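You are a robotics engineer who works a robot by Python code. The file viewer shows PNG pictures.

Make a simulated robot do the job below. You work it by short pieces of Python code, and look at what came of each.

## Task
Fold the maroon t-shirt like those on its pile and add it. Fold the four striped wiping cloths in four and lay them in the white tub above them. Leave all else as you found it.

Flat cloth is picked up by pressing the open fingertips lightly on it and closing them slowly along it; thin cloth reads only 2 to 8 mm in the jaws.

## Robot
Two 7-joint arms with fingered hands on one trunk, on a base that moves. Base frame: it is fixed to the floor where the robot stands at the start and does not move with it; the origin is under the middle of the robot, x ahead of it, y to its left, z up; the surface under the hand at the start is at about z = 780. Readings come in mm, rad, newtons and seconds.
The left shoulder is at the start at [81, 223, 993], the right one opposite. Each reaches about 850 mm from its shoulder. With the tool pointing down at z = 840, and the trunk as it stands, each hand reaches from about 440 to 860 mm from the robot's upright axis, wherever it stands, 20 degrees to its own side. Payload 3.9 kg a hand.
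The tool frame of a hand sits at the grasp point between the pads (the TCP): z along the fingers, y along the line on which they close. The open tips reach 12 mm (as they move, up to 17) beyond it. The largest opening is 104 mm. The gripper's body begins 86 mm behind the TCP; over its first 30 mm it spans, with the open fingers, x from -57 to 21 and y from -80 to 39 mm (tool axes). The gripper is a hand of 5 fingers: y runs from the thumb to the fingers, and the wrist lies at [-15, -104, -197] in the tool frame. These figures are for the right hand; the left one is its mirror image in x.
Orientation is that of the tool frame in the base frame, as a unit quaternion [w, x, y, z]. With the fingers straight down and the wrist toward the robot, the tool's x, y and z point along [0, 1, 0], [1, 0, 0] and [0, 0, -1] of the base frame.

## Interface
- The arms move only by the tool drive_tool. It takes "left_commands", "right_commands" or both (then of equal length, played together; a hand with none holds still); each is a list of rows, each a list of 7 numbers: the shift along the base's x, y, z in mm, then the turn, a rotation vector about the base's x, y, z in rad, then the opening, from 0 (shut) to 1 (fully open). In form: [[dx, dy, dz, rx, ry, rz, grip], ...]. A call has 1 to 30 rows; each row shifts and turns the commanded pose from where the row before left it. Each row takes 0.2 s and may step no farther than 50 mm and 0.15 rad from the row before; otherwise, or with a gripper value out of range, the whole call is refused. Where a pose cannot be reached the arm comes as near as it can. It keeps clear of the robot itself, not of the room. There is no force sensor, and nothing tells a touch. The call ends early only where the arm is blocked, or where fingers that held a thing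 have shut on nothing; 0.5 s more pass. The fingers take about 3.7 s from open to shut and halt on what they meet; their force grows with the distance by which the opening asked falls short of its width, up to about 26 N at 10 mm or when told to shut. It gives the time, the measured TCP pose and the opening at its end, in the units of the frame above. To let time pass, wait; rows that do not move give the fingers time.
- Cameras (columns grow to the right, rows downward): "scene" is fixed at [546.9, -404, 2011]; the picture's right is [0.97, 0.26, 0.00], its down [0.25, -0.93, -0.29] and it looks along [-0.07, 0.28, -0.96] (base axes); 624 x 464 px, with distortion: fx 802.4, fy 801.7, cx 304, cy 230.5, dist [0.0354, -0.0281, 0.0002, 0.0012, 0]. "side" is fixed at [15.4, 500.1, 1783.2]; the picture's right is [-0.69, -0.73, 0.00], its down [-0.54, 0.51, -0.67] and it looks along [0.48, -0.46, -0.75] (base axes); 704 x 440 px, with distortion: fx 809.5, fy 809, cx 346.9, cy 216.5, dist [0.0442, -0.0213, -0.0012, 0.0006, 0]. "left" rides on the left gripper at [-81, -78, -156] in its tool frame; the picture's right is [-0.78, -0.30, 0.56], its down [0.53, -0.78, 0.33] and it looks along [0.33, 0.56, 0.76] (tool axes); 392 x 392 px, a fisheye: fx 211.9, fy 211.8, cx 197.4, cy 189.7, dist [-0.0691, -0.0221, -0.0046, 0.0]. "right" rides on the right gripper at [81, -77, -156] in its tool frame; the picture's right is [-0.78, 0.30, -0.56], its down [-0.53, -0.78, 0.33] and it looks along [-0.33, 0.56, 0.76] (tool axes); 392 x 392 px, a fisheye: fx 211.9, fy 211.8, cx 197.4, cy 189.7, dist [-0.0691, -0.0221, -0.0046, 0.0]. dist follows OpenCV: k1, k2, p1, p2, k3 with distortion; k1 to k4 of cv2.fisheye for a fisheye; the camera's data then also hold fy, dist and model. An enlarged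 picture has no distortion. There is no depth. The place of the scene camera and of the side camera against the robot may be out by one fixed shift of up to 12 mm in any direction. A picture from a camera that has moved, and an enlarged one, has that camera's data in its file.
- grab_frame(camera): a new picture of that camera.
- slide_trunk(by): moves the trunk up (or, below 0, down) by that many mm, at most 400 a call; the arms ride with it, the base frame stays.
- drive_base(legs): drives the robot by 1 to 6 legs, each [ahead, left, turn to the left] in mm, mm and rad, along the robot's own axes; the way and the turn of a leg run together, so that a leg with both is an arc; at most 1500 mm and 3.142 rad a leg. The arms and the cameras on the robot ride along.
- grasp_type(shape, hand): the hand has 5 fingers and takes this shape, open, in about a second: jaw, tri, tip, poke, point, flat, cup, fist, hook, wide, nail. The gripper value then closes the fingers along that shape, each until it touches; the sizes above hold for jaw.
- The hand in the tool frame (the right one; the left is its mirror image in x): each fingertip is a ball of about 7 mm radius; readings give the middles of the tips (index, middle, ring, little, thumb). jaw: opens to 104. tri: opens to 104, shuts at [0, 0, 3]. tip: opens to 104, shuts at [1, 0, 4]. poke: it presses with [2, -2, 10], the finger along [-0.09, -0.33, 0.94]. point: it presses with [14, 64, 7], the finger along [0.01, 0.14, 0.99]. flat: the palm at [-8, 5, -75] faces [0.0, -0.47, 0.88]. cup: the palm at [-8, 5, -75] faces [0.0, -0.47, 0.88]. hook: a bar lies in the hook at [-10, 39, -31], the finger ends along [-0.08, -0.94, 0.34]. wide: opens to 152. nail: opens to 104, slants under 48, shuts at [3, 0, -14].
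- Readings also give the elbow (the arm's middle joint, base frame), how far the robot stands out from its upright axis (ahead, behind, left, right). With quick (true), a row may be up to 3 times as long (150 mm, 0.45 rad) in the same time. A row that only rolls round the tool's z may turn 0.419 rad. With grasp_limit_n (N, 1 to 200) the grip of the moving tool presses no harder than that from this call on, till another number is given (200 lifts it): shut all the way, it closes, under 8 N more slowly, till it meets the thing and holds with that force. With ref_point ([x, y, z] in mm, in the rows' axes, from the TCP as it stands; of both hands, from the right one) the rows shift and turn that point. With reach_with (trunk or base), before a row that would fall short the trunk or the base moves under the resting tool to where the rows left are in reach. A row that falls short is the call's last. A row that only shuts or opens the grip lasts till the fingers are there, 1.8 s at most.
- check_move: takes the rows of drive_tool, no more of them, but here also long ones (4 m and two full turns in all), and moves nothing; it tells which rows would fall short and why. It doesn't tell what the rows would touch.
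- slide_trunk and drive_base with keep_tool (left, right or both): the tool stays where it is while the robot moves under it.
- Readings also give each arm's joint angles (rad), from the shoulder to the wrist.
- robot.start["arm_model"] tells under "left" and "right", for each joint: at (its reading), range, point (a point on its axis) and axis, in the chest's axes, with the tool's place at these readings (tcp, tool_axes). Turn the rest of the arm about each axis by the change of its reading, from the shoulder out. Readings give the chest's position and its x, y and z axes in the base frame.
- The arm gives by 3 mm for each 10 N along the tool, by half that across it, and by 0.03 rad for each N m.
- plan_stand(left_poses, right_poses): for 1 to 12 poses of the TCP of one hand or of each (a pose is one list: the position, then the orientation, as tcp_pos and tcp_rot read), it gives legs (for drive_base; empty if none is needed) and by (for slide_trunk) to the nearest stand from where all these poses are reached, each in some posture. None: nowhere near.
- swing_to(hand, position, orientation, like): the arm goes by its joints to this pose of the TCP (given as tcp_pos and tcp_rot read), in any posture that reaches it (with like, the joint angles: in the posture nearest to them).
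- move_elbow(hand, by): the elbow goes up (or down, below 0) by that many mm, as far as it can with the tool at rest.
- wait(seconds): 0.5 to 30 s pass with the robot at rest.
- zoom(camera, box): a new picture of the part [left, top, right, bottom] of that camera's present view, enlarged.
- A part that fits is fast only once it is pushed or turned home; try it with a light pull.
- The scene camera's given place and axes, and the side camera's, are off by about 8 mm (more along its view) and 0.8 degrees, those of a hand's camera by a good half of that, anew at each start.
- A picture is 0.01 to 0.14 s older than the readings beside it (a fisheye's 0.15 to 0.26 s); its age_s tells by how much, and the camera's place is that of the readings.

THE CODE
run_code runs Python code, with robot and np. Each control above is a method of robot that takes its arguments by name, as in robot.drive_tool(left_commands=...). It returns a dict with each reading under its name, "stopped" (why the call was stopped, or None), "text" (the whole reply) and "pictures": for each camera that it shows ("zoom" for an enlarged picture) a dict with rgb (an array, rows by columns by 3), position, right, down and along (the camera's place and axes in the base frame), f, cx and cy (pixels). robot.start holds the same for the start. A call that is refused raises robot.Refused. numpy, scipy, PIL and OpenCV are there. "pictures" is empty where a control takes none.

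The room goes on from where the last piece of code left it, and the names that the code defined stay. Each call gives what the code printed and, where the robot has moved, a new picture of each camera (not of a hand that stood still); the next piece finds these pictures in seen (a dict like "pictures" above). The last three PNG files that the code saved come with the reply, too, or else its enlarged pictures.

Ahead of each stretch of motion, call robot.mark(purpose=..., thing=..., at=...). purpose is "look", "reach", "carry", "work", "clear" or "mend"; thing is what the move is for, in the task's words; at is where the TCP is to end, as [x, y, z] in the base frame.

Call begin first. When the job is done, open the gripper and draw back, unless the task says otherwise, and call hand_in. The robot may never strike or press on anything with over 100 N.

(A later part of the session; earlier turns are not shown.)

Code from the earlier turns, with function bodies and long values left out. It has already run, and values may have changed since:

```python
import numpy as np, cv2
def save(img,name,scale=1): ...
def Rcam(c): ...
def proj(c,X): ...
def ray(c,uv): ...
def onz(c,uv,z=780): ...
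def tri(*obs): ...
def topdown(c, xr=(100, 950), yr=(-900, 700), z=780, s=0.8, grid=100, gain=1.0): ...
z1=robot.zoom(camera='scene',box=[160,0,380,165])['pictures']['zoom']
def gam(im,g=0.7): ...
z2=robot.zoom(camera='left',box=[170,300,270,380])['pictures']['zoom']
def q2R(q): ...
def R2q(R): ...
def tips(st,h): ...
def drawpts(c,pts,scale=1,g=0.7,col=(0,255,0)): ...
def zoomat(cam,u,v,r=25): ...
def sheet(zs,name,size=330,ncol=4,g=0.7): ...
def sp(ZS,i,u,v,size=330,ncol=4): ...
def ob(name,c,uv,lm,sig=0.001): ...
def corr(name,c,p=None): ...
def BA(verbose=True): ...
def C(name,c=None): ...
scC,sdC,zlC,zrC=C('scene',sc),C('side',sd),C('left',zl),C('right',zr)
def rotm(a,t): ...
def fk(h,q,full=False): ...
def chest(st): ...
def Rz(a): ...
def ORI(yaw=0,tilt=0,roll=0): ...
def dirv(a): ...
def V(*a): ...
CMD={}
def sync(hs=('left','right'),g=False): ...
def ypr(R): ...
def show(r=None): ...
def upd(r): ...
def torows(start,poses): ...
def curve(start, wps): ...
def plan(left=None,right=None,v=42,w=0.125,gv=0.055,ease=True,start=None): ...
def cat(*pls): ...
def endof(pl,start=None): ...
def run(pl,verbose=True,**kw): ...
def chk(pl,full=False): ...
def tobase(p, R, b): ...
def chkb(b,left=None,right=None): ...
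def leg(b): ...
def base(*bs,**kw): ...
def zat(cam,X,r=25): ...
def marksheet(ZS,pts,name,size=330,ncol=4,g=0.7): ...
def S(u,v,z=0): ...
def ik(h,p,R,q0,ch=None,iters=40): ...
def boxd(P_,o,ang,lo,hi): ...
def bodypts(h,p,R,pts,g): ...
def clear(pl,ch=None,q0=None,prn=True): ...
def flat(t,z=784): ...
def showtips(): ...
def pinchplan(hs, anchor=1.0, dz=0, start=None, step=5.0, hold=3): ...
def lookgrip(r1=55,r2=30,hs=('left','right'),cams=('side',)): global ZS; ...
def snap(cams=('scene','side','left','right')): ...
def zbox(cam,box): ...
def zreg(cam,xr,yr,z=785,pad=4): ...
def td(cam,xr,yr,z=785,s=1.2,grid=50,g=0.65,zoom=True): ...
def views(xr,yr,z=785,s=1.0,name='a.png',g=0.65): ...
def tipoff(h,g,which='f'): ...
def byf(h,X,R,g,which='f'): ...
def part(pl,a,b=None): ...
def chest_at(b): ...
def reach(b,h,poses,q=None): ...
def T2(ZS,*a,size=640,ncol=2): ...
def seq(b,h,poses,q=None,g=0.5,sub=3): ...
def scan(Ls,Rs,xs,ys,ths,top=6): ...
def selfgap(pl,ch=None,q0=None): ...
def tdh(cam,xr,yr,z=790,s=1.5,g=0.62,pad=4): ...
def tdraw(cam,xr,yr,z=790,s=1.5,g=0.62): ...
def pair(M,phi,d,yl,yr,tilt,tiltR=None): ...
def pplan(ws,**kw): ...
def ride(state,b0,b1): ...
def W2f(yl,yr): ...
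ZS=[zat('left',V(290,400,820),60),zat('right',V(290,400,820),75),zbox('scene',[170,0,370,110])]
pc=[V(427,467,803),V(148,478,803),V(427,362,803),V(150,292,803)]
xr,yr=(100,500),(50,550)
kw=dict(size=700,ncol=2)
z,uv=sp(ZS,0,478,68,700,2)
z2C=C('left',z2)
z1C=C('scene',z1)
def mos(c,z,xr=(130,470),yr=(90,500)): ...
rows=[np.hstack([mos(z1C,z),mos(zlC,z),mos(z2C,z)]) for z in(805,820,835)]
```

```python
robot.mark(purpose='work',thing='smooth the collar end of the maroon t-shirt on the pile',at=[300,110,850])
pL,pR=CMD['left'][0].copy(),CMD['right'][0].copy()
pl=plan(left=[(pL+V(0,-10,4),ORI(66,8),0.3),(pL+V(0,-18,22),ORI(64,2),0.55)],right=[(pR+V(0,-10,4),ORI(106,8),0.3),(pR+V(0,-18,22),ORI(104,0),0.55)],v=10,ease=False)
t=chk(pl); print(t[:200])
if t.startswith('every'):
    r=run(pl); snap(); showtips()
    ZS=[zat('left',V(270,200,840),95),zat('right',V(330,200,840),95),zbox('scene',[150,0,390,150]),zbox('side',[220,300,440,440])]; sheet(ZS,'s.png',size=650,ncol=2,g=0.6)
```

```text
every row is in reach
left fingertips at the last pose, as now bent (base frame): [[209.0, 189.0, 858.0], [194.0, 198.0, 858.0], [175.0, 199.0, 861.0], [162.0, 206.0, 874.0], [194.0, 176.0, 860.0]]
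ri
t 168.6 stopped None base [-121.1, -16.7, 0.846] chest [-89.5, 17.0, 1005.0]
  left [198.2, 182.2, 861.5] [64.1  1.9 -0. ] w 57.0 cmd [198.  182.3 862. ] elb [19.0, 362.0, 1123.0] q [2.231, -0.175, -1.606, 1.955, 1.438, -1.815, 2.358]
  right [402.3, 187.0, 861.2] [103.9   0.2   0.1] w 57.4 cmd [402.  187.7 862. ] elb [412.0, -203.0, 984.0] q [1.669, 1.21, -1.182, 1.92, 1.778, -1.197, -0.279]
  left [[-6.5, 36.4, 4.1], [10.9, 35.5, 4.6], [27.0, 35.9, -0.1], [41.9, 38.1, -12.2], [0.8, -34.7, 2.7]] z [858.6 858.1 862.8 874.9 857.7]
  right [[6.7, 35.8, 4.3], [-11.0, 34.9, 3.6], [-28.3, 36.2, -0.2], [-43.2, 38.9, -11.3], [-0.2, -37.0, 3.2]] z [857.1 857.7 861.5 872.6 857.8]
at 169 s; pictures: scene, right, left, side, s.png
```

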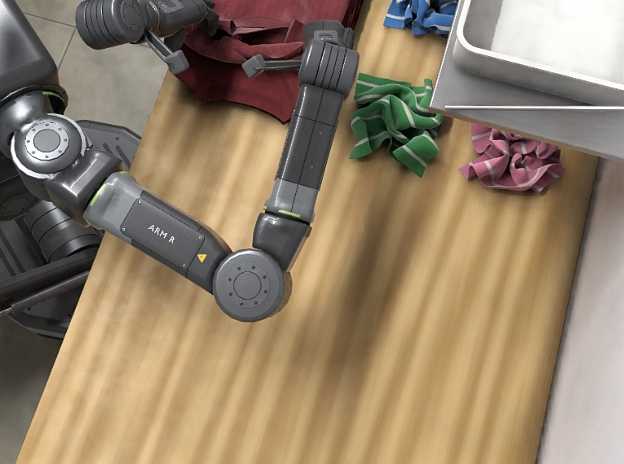

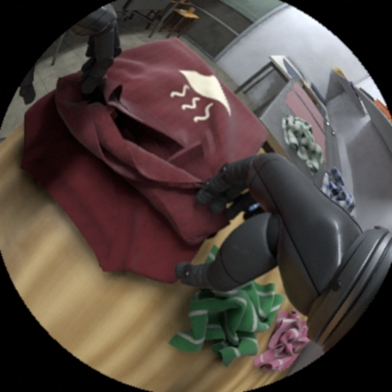

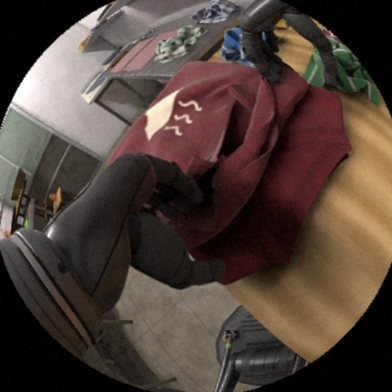

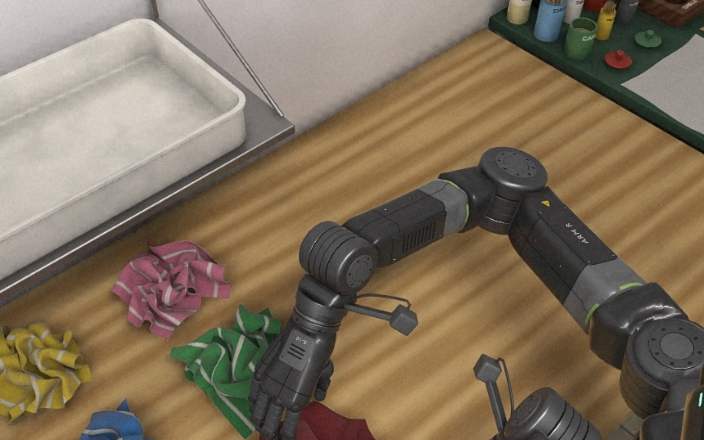

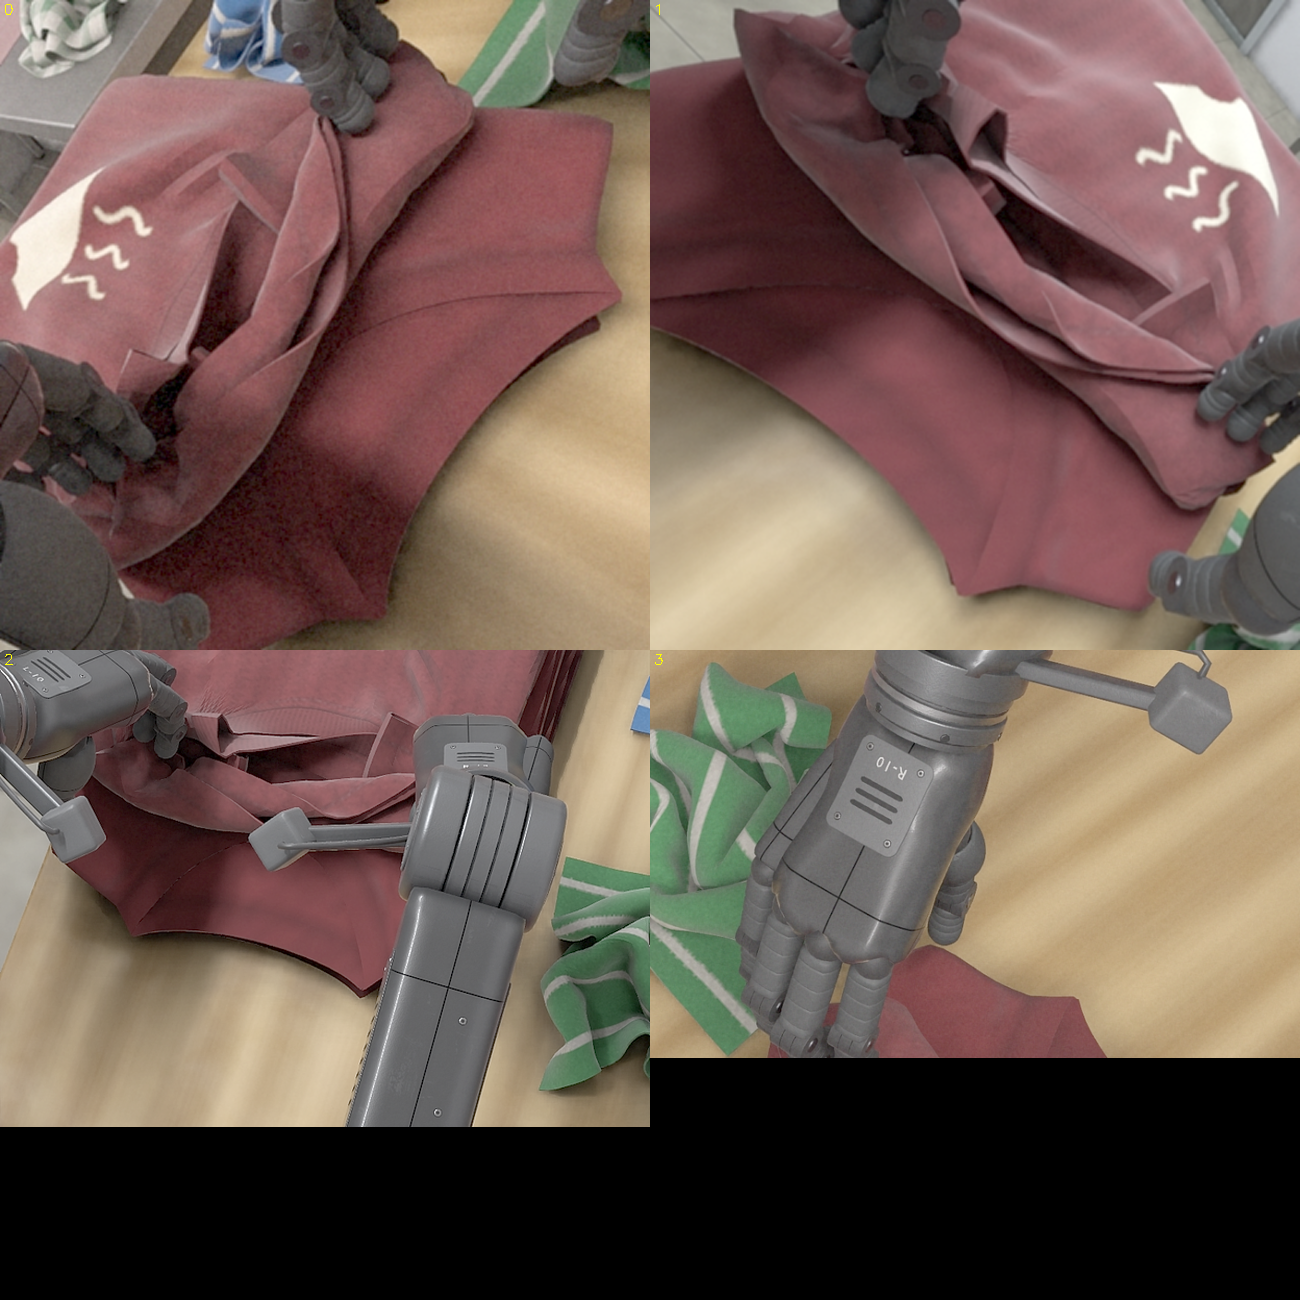

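```python
kw=dict(size=650,ncol=2)
print('collar tip R',T2(ZS,(0,222,165),(1,1210,282),(2,390,713),**kw))
print('collar tip L',T2(ZS,(0,128,350),(1,1004,110),(2,219,714),**kw))
print('neck mid',T2(ZS,(0,238,201),(1,1170,290),(2,378,735),**kw))
print('hem R',T2(ZS,(0,322,118),(1,1218,372),**kw))
print('ear fold R',T2(ZS,(0,473,112),(1,1192,508),**kw))
print('steam',T2(ZS,(0,102,295),(1,1139,160),**kw),T2(ZS,(0,148,230),(1,1199,229),**kw))
print('print',T2(ZS,(0,24,310),(1,1155,83),**kw),T2(ZS,(0,103,170),(1,1278,218),**kw))
print('pile collar tip',T2(ZS,(0,621,298),(1,960,594),(2,363,994),**kw))
print('pile sh',T2(ZS,(0,612,124),(1,1142,610),**kw))
print('wrinkle',T2(ZS,(0,165,192),(1,1222,253),**kw))
```

```text
collar tip R (array([347.2, 261.6, 870. ]), [1.8, 1.8, 0.9])
collar tip L (array([249. , 230.7, 879.2]), [1.3, 1.3, 0.7])
neck mid (array([339.5, 253.8, 855.2]), [1.5, 1.9, 1.1])
hem R (array([379.2, 230.7, 864.2]), [1.9, 1.9])
ear fold R (array([418.7, 192.8, 827.3]), [1.2, 1.2])
steam (array([273.2, 323.5, 839.1]), [1.0, 1.0]) (array([323.7, 330.6, 833. ]), [0.9, 0.9])
print (array([239. , 382.4, 843. ]), [0.9, 0.9]) (array([354.2, 406.5, 836.7]), [1.7, 1.7])
pile collar tip (array([366.8, 111.7, 799.2]), [0.5, 1.0, 0.5])
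pile sh (array([431.7, 148.5, 809.2]), [1.0, 1.0])
wrinkle (array([343.4, 320.6, 843.6]), [0.7, 0.7])
at 169 s; pictures: none, as the robot has not moved
```

```python
RL=ORI(62,-7); RR=ORI(104,-10)
pl=plan(left=[byf('left',(222,240,905),ORI(63,-2),0.6),byf('left',(224,280,885),RL,0.65),byf('left',(226,280,851),RL,0.65),byf('left',(226,215,846),RL,0.65),byf('left',(226,175,841),RL,0.65)],
        right=[byf('right',(385,245,900),ORI(104,-4),0.6),byf('right',(372,288,882),RR,0.65),byf('right',(370,288,847),RR,0.65),byf('right',(370,218,843),RR,0.65),byf('right',(370,177,839),RR,0.65)],v=[28,28,16,17,17])
clear(pl); print(selfgap(pl).min()); t=chk(pl); print(t[:300])
if t.startswith('every'):
    r=run(pl); snap(); showtips()
    ZS=[zat('left',V(270,170,840),95),zat('right',V(330,170,840),95),zbox('scene',[150,0,390,150]),zbox('side',[220,300,440,440])]; sheet(ZS,'s.png',size=650,ncol=2,g=0.6)
```

```text
left shelf,tub,wall,table,-ep,-er min [315.08 326.18 597.64 151.52  -0.14  -0.  ] at [ 3  3 13 13  7  6] of 14 q [ 2.14 -0.24 -1.56  1.85  1.47 -1.78  2.29]
right shelf,tub,wall,table,-ep,-er min [ 83.47  95.92 370.63 141.77  -0.25  -0.  ] at [0 1 0 0 4 4] of 14 q [ 1.71  1.26 -1.22  2.05  1.74 -1.35 -0.18]
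15.0
every row is in reach
left fingertips at the last pose, as now bent (base frame): [[231.0, 167.0, 842.0], [216.0, 175.0, 842.0], [202.0, 182.0, 846.0], [190.0, 193.0, 857.0], [192.0, 106.0, 851.0]]
right fingertips at the last pose, as now bent (base frame): [[364.0, 169.0, 840.0], [380.0, 173.0, 84
t 171.7 stopped None base [-121.1, -16.7, 0.846] chest [-89.9, 16.2, 1006.0]
  left [209.1, 138.1, 850.2] [62.  -6.8  0.3] w 67.9 cmd [208.8 138.3 850.2] elb [30.0, 342.0, 1125.0] q [2.238, -0.243, -1.609, 1.848, 1.539, -1.684, 2.302]
  right [377.6, 137.2, 850.0] [104.   -9.9   0.1] w 69.4 cmd [377.7 137.8 850.3] elb [406.0, -220.0, 991.0] q [1.709, 1.264, -1.218, 2.056, 1.742, -1.342, -0.176]
  left [[-6.4, 41.0, 3.8], [11.2, 40.7, 3.6], [26.7, 41.3, -0.4], [43.0, 43.4, -12.1], [0.3, -41.0, 2.4]] z [841.5 841.9 845.8 857.3 852.7]
  right [[5.7, 40.2, 3.8], [-11.1, 41.0, 4.0], [-28.3, 40.5, 0.5], [-41.9, 42.1, -12.4], [0.3, -41.1, 3.2]] z [839.3 839.  842.5 854.9 853.9]
at 174 s; pictures: scene, right, left, side, s.png
```

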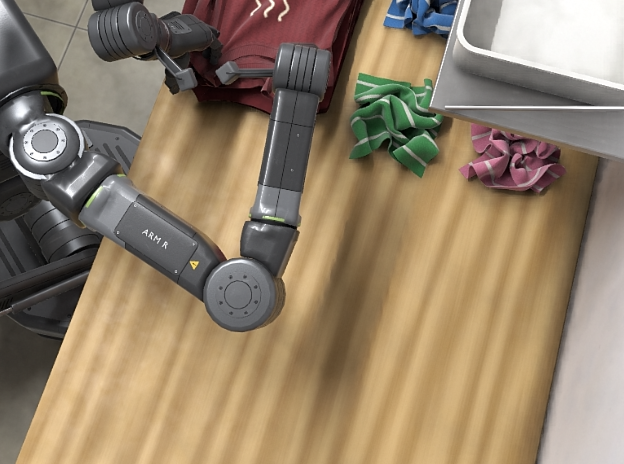

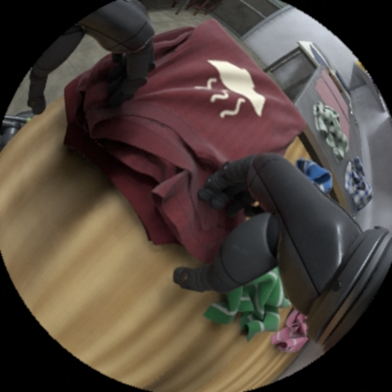

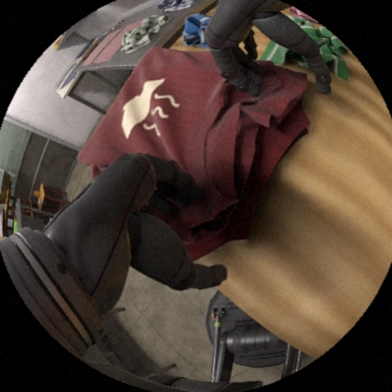

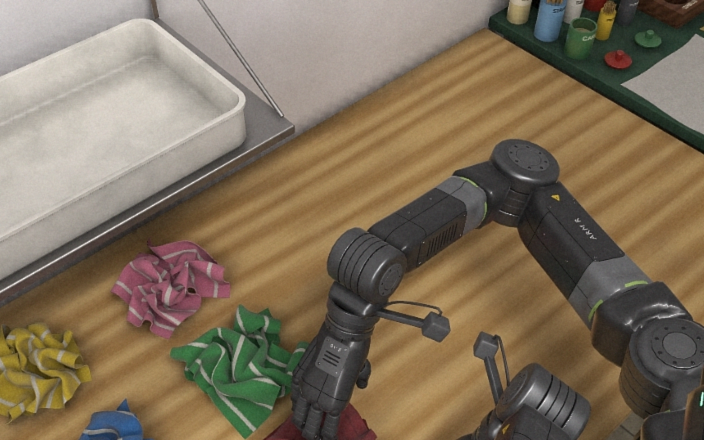

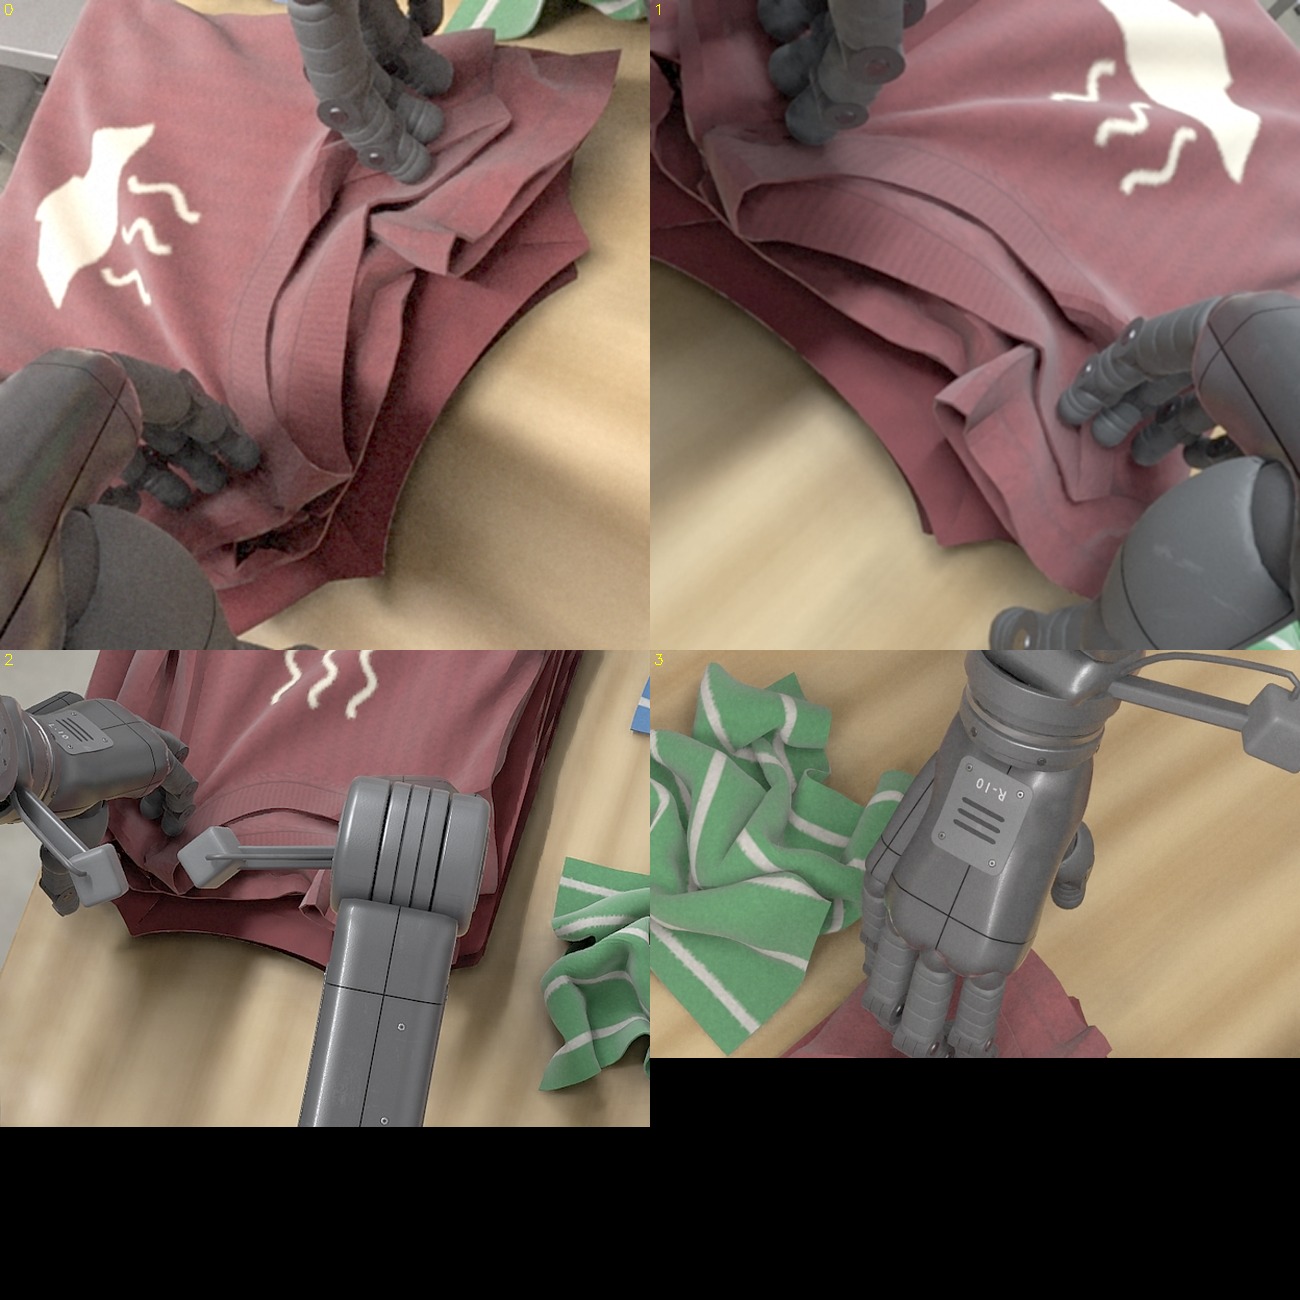

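```python
pl=plan(left=[byf('left',(221,145,836.5),RL,0.65),byf('left',(218,138,880),ORI(60,-3),0.65),byf('left',(215,150,960),ORI(55,8),0.65)],
        right=[byf('right',(374,147,835),RR,0.65),byf('right',(376,140,880),ORI(102,-6),0.65),byf('right',(385,130,960),ORI(92,5),0.65)],v=[12,22,35],ease=False)
clear(pl); print(selfgap(pl).min()); t=chk(pl); print(t[:200])
if t.startswith('every'):
    r=run(part(pl,0,3),verbose=False)
    robot.mark(purpose='clear',thing='maroon t-shirt on its pile',at=[385,90,960])
    r=run(part(pl,3)); snap()
    ZS=[zat('left',V(290,260,840),85),zat('right',V(290,260,840),85),zbox('scene',[150,0,390,150]),zbox('side',[220,300,440,440])]; sheet(ZS,'s.png',size=650,ncol=2,g=0.6)
    xr,yr=(100,500),(50,550)
    save(np.hstack([tdraw('left',xr,yr,835,1.3),tdraw('right',xr,yr,835,1.3)]),'a.png')
```

```text
left shelf,tub,wall,table,-ep,-er min [321.04 338.17 598.87 147.11  -0.19  -0.  ] at [0 0 0 1 0 1] of 7 q [ 2.49 -0.28 -1.41  1.87  1.58 -1.85  2.23]
right shelf,tub,wall,table,-ep,-er min [102.09 123.26 393.2  144.37  -0.23  -0.  ] at [4 4 4 0 0 2] of 7 q [ 1.84  1.52 -1.05  2.11  1.95 -1.31 -0.1 ]
18.0
left hand would fall short: row 5, 6, 7 (row 5: the arm would meet the robot's body; short by 9.0 mm and 0.017 rad; another posture of the arm reaches the last pose; with reach_with the robot looks fo
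at 179 s; pictures: scene, side
```

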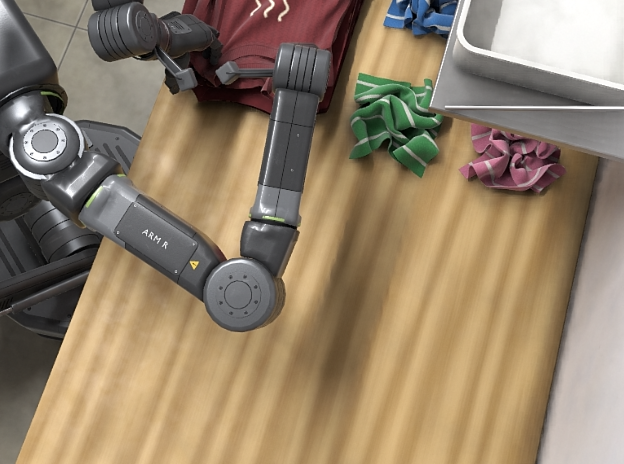

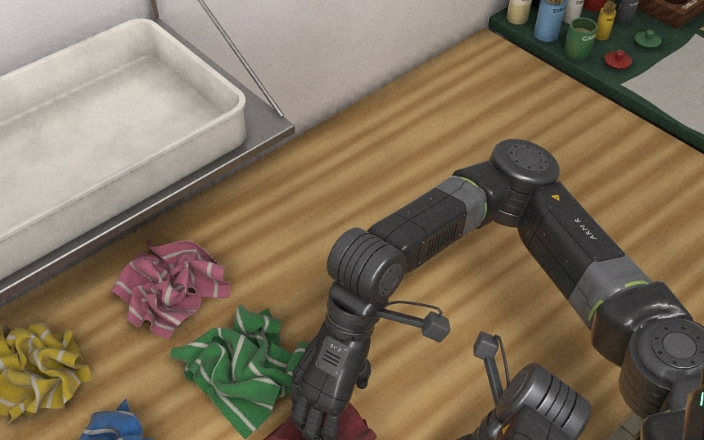

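```python
pl=plan(left=[byf('left',(221,145,836.5),RL,0.65),byf('left',(220,150,880),ORI(58,-3),0.65),byf('left',(215,270,965),ORI(40,2),0.65)],
        right=[byf('right',(374,147,835),RR,0.65),byf('right',(376,147,880),ORI(102,-6),0.65),byf('right',(420,215,965),ORI(92,2),0.65)],v=[12,22,35],ease=False)
clear(pl); print(selfgap(pl).min()); t=chk(pl); print(t[:200])
if t.startswith('every'):
    r=run(part(pl,0,3),verbose=False)
    robot.mark(purpose='clear',thing='maroon t-shirt on its pile',at=[420,175,965])
    r=run(part(pl,3)); snap()
    ZS=[zat('left',V(290,260,840),85),zat('right',V(290,260,840),85),zbox('scene',[150,0,390,150]),zbox('side',[220,300,440,440])]; sheet(ZS,'s.png',size=650,ncol=2,g=0.6)
    xr,yr=(100,500),(50,550)
    save(np.hstack([tdraw('left',xr,yr,835,1.3),tdraw('right',xr,yr,835,1.3)]),'a.png')
```

```text
left shelf,tub,wall,table,-ep,-er min [321.21 338.72 598.94 147.08  -0.18  -0.  ] at [0 0 0 1 1 1] of 9 q [ 2.32  0.2  -1.43  2.05  1.45 -1.65  1.71]
right shelf,tub,wall,table,-ep,-er min [ 78.35  85.68 370.19 144.55  -0.2   -0.  ] at [8 8 8 0 1 2] of 9 q [ 1.87  1.19 -1.1   1.85  1.78 -1.39 -0.05]
19.0
every row is in reach
left fingertips at the last pose, as now bent (base frame): [[220.0, 264.0, 965.0], [209.0, 277.0, 966.0], [199.0, 289.0, 969.0], [190.0, 302.0, 981.0], [153.0, 215.0, 963.0]]
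ri
t 182.4 stopped None base [-121.1, -16.7, 0.846] chest [-90.2, 17.5, 1005.5]
  left [184.8, 242.0, 966.9] [40.   2.1  0.2] w 68.5 cmd [184.6 241.8 967.8] elb [-94.0, 423.0, 1187.0] q [2.438, 0.208, -1.518, 2.054, 1.517, -1.548, 1.731]
  right [420.2, 172.6, 967.8] [91.8  2.   0.2] w 69.4 cmd [419.4 173.5 967.8] elb [411.0, -203.0, 1016.0] q [1.895, 1.203, -1.117, 1.855, 1.799, -1.386, -0.045]
at 182 s; pictures: scene, right, left, side, s.png, a.png
```

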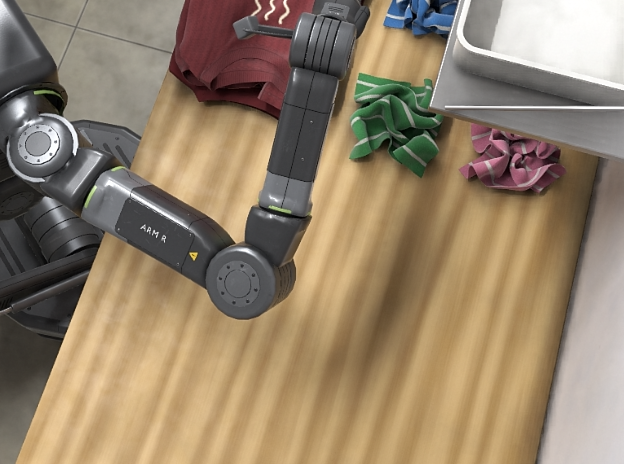

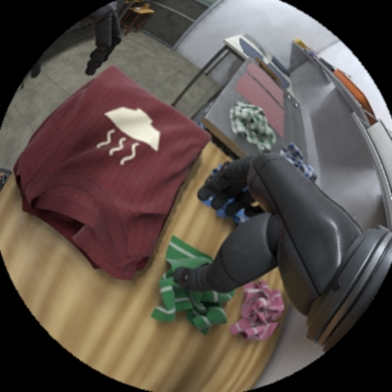

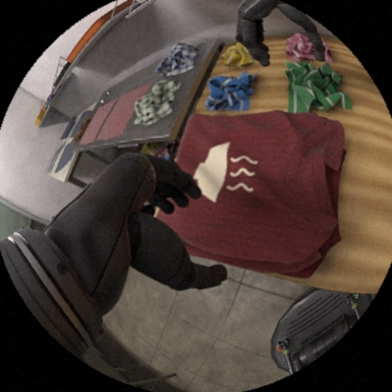

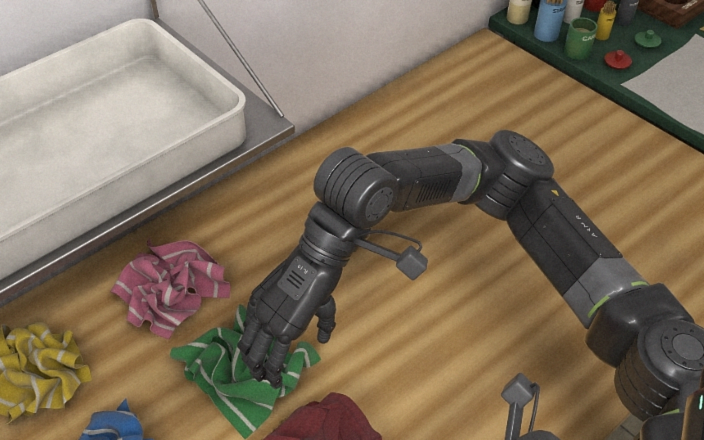

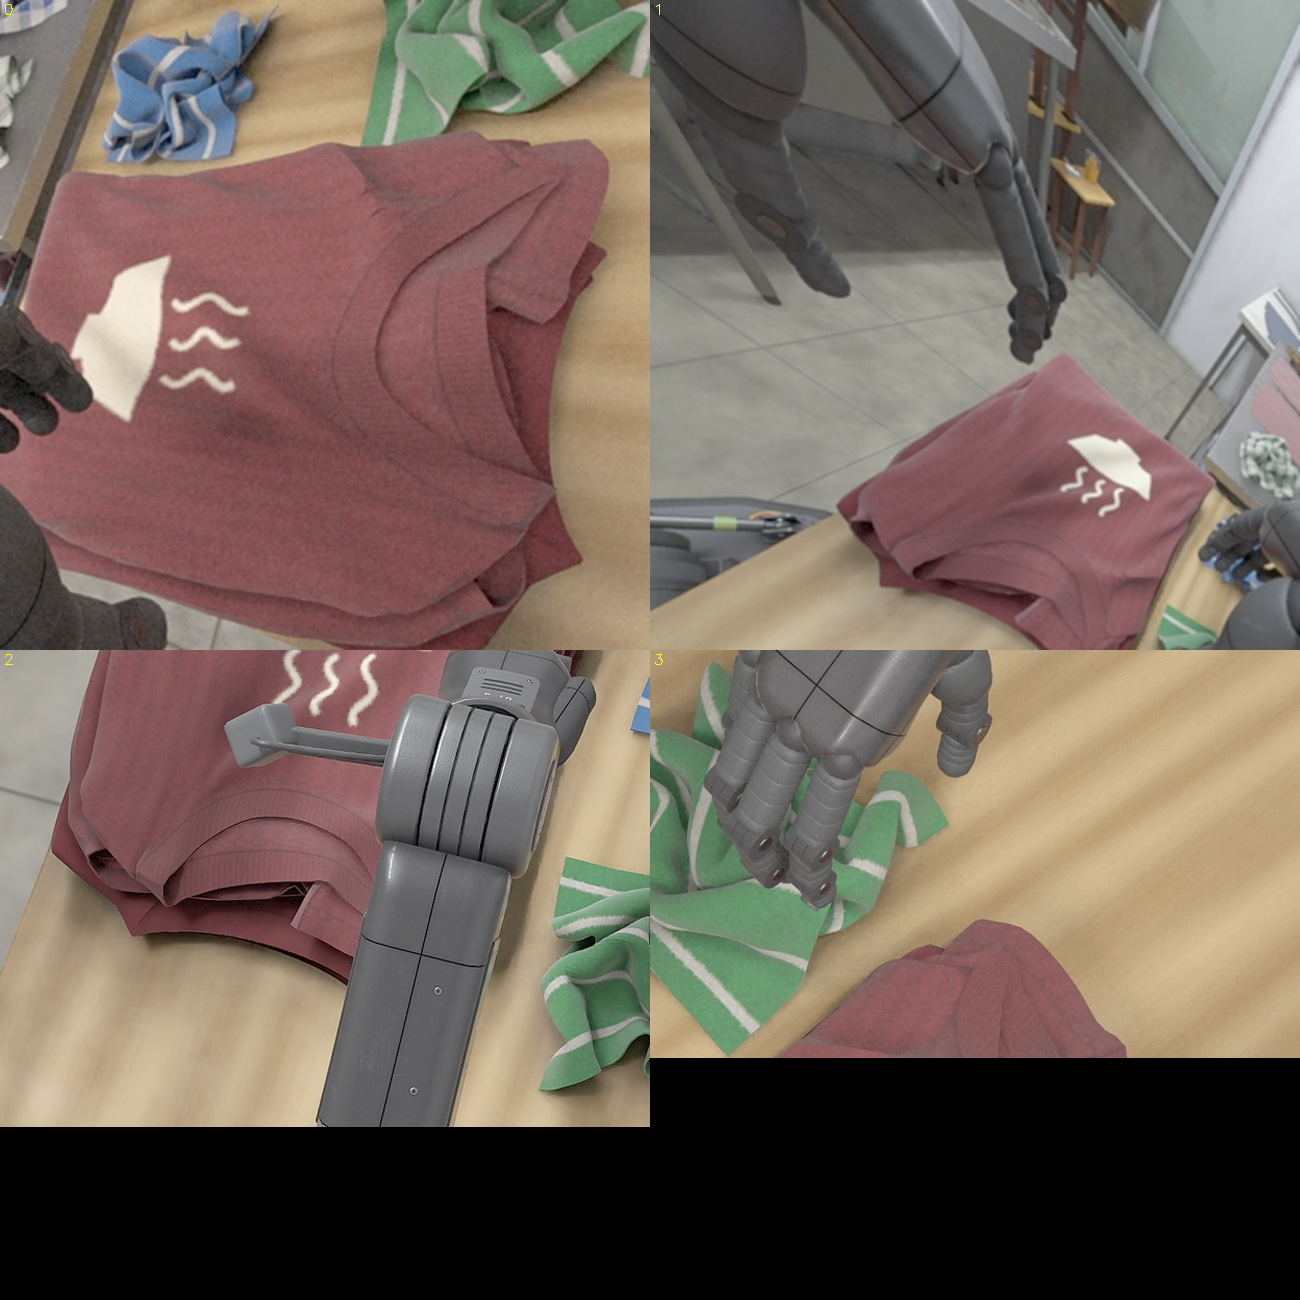

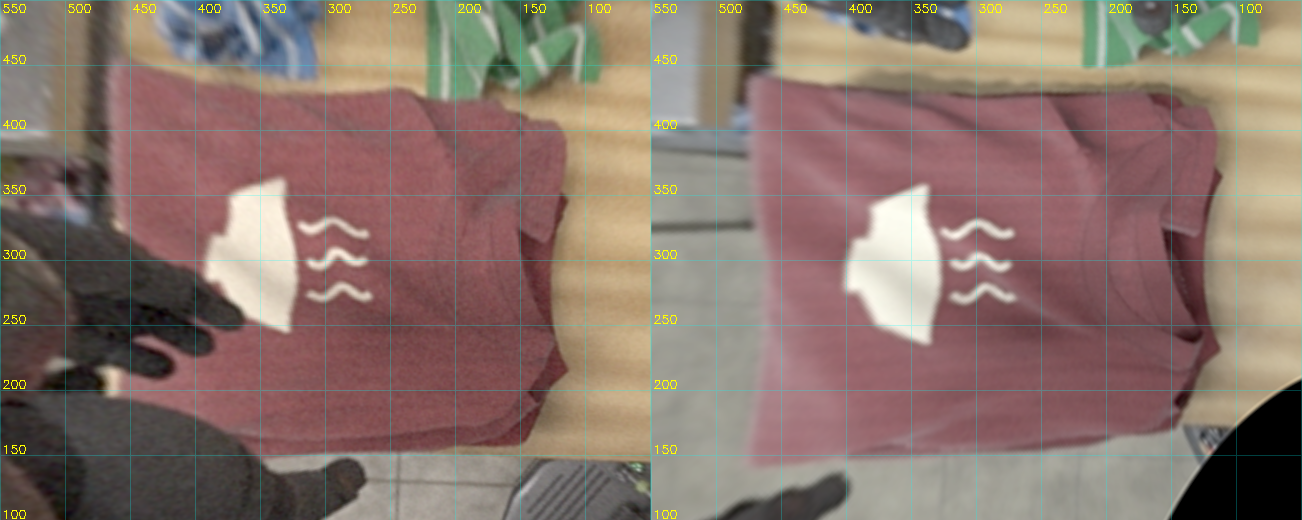

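```python
CL={'green':V(545,165,795),'pink':V(750,170,795),'blue':V(555,415,795),'yellow':V(765,395,795)}
ZS=[zat('scene',CL['green'],52),zat('right',CL['green'],60),zat('scene',CL['pink'],48),zat('side',CL['pink'],52)]
sheet(ZS,'s.png',size=700,ncol=2,g=0.7)
ZS2=[zat('side',CL['yellow'],50),zat('left',CL['blue'],30),zat('scene',CL['blue'],40),zat('side',CL['blue'],40)]
sheet(ZS2,'s2.png',size=700,ncol=2,g=0.7)
```

```text
at 182 s; pictures: s.png, s2.png
```

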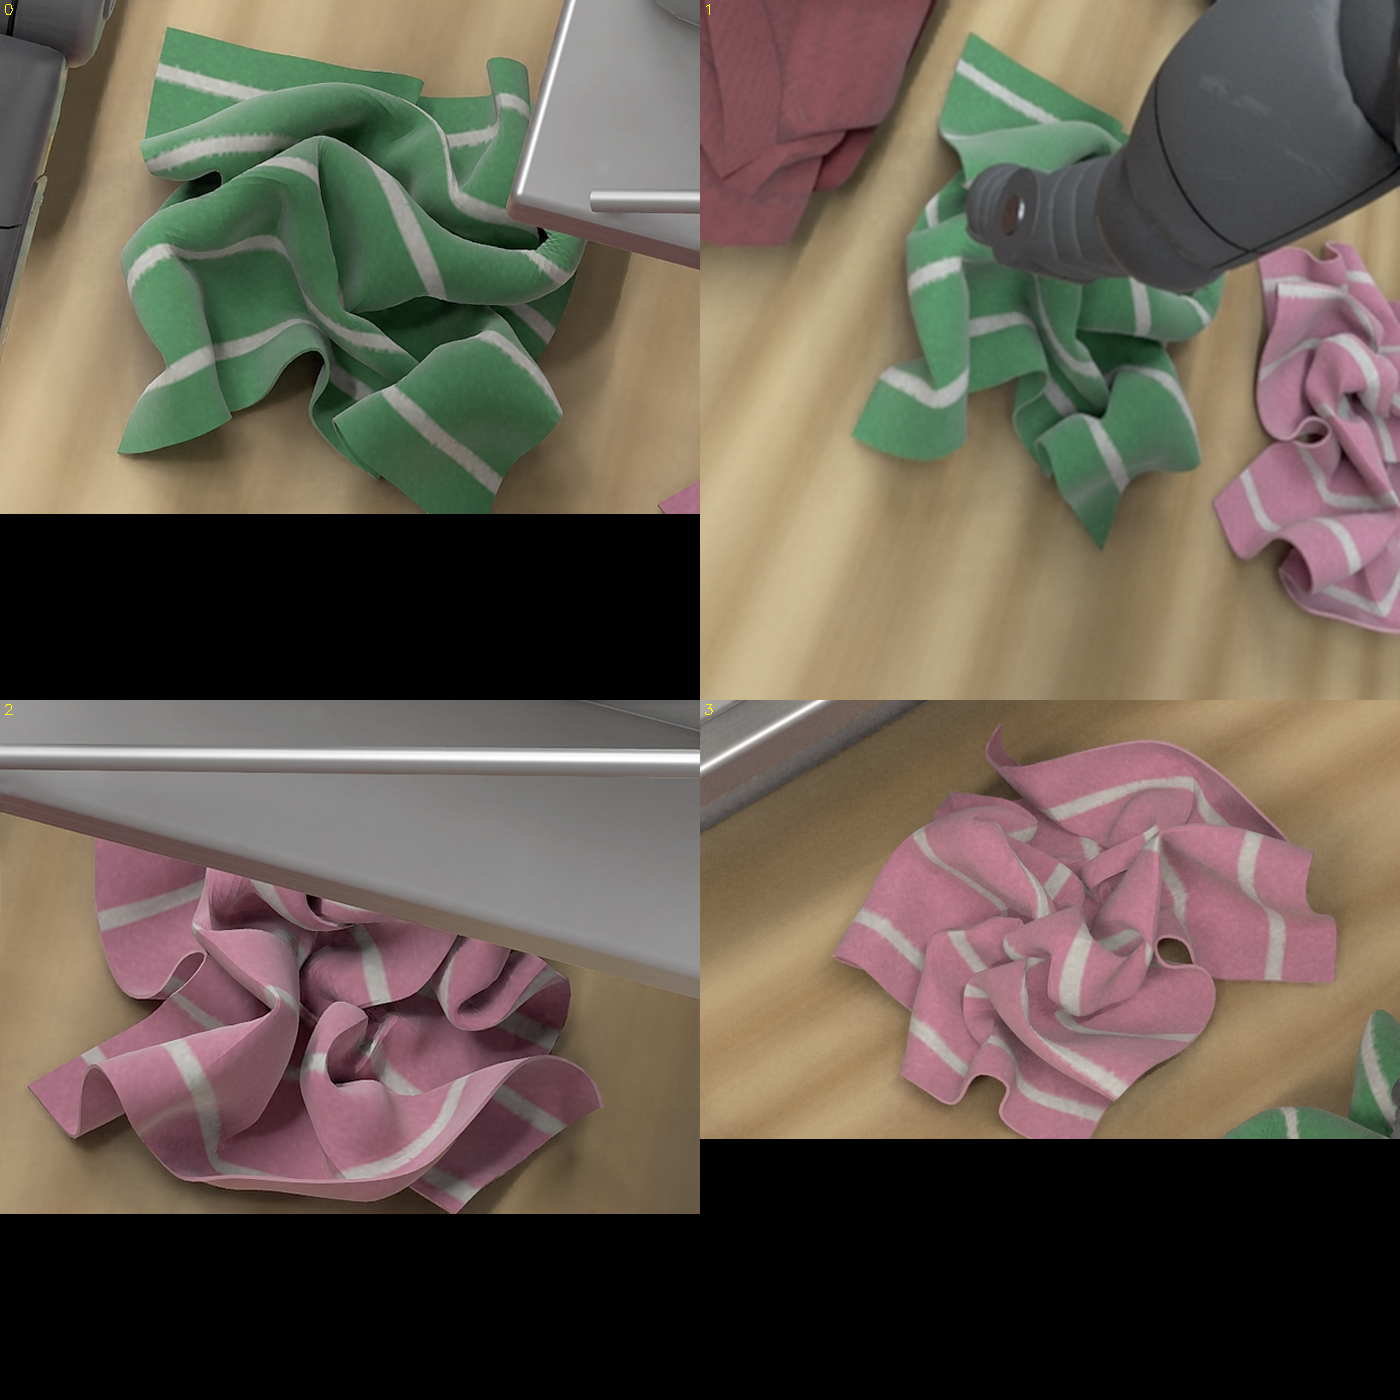

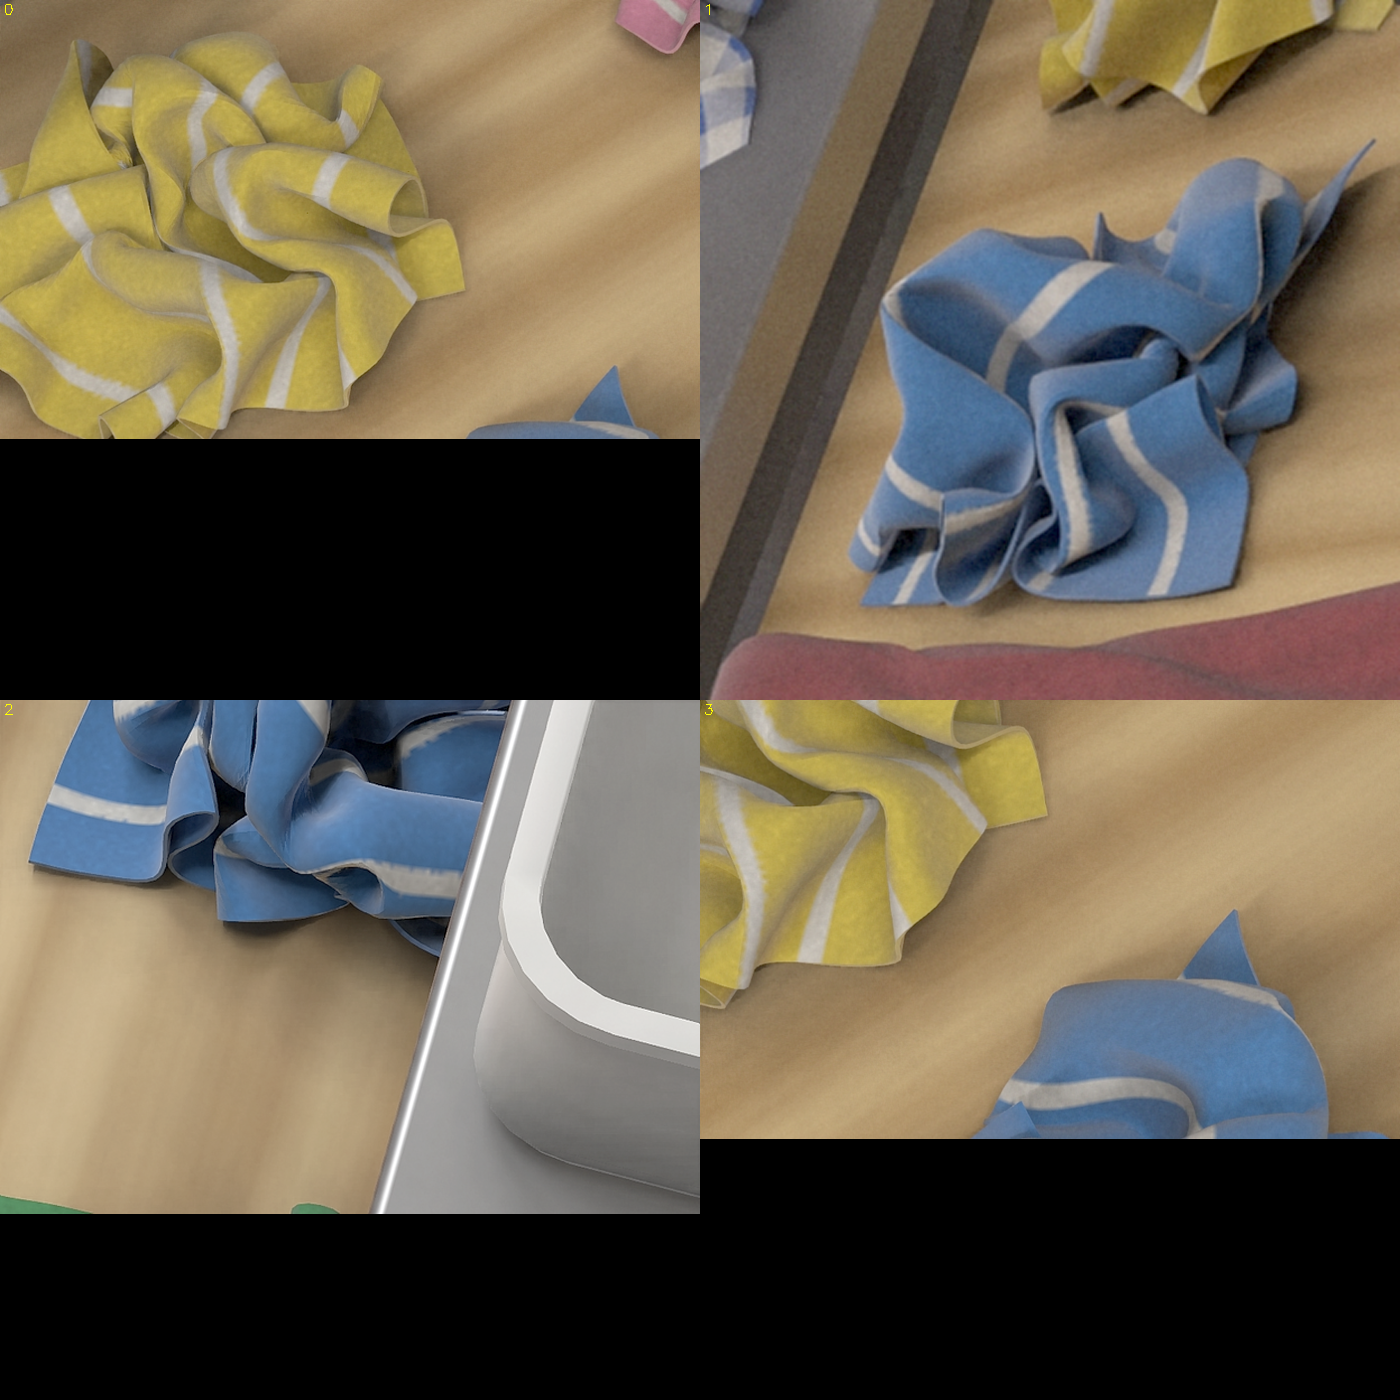

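```python
kw=dict(size=700,ncol=2)
print('g1',T2(ZS,(0,168,28),(1,971,32),**kw),'g3',T2(ZS,(0,118,453),(1,852,436),**kw))
print('g3 arch',T2(ZS,(0,165,378),(1,888,372),**kw), T2(ZS,(0,230,420),(1,960,455),**kw))
zt=zbox('side',[0,0,310,290]); zt2=zbox('scene',[420,0,624,150])
for z in(zt,zt2): z['rgb']=gam(z['rgb'],1.2)
a=np.hstack([topdown(C('side',zt),xr=(550,900),yr=(0,500),z=1200,s=1.4,grid=50),topdown(C('scene',zt2),xr=(550,900),yr=(0,300),z=1200,s=1.4,grid=50)])
b=np.hstack([topdown(C('side',zt),xr=(550,900),yr=(0,500),z=1143,s=1.4,grid=50),topdown(C('scene',zt2),xr=(550,900),yr=(0,300),z=1143,s=1.4,grid=50)])
save(np.vstack([a,b]),'a.png')
save(np.hstack([td('scene',(440,660),(50,290),783,2.5,g=0.8),tdh('right',(440,660),(50,290),783,2.5,g=0.8)]),'b.png')
```

```text
g1 (array([465.6, 236. , 793.4]), [1.0, 1.0]) g3 (array([485.7,  81.3, 789.2]), [0.6, 0.6])
g3 arch (array([492.1, 106.5, 791.5]), [3.8, 3.8]) (array([518.3,  89.7, 813.9]), [1.6, 1.6])
at 182 s; pictures: a.png, b.png
```

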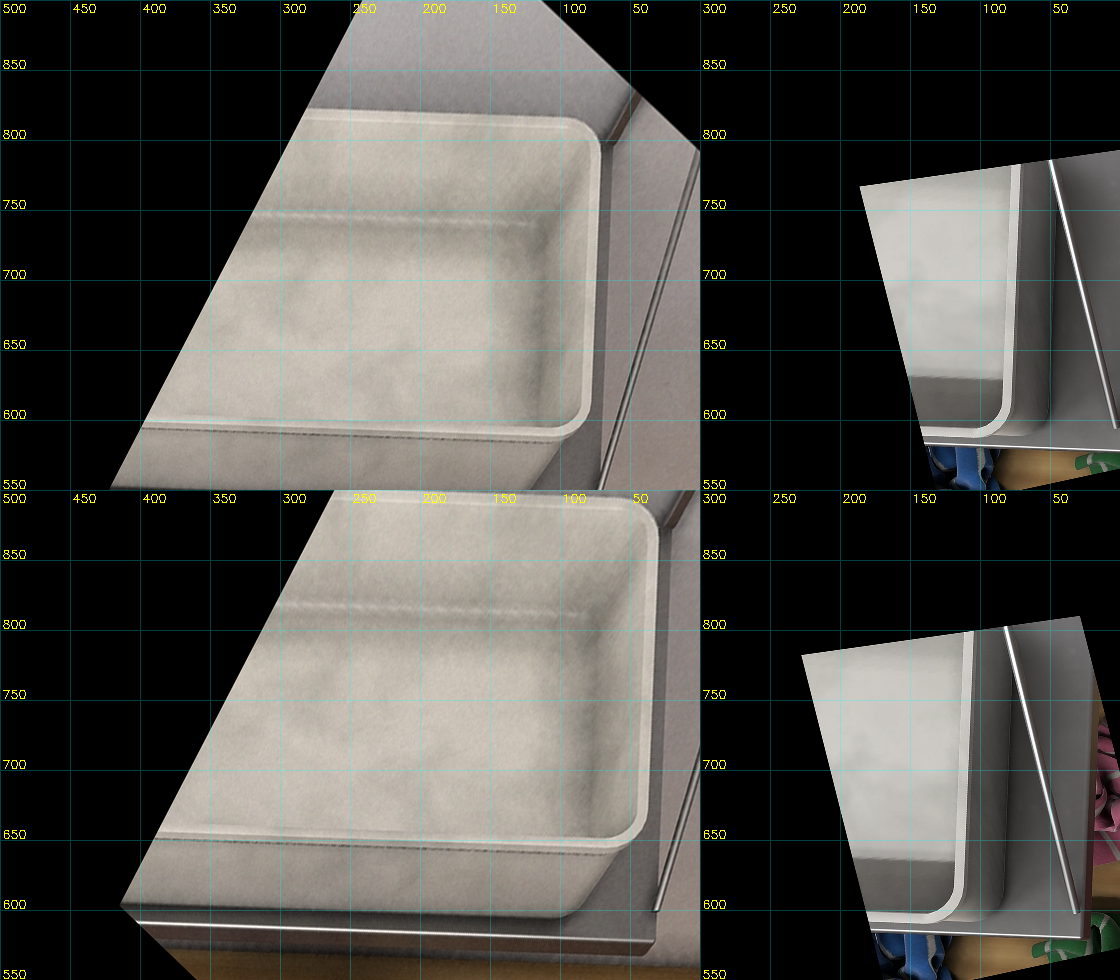

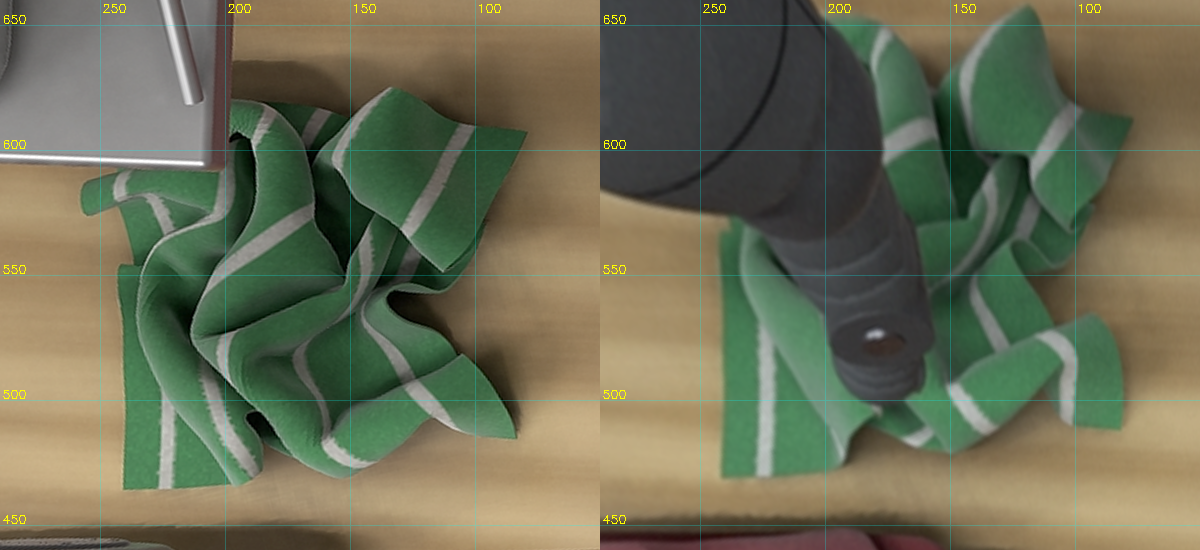

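```python
snap()
from PIL import Image
save(gam(seen['scene']['rgb']),'a.png',2)
save(gam(seen['side']['rgb']),'b.png',2)
```

```text
at 182 s; pictures: a.png, b.png
```

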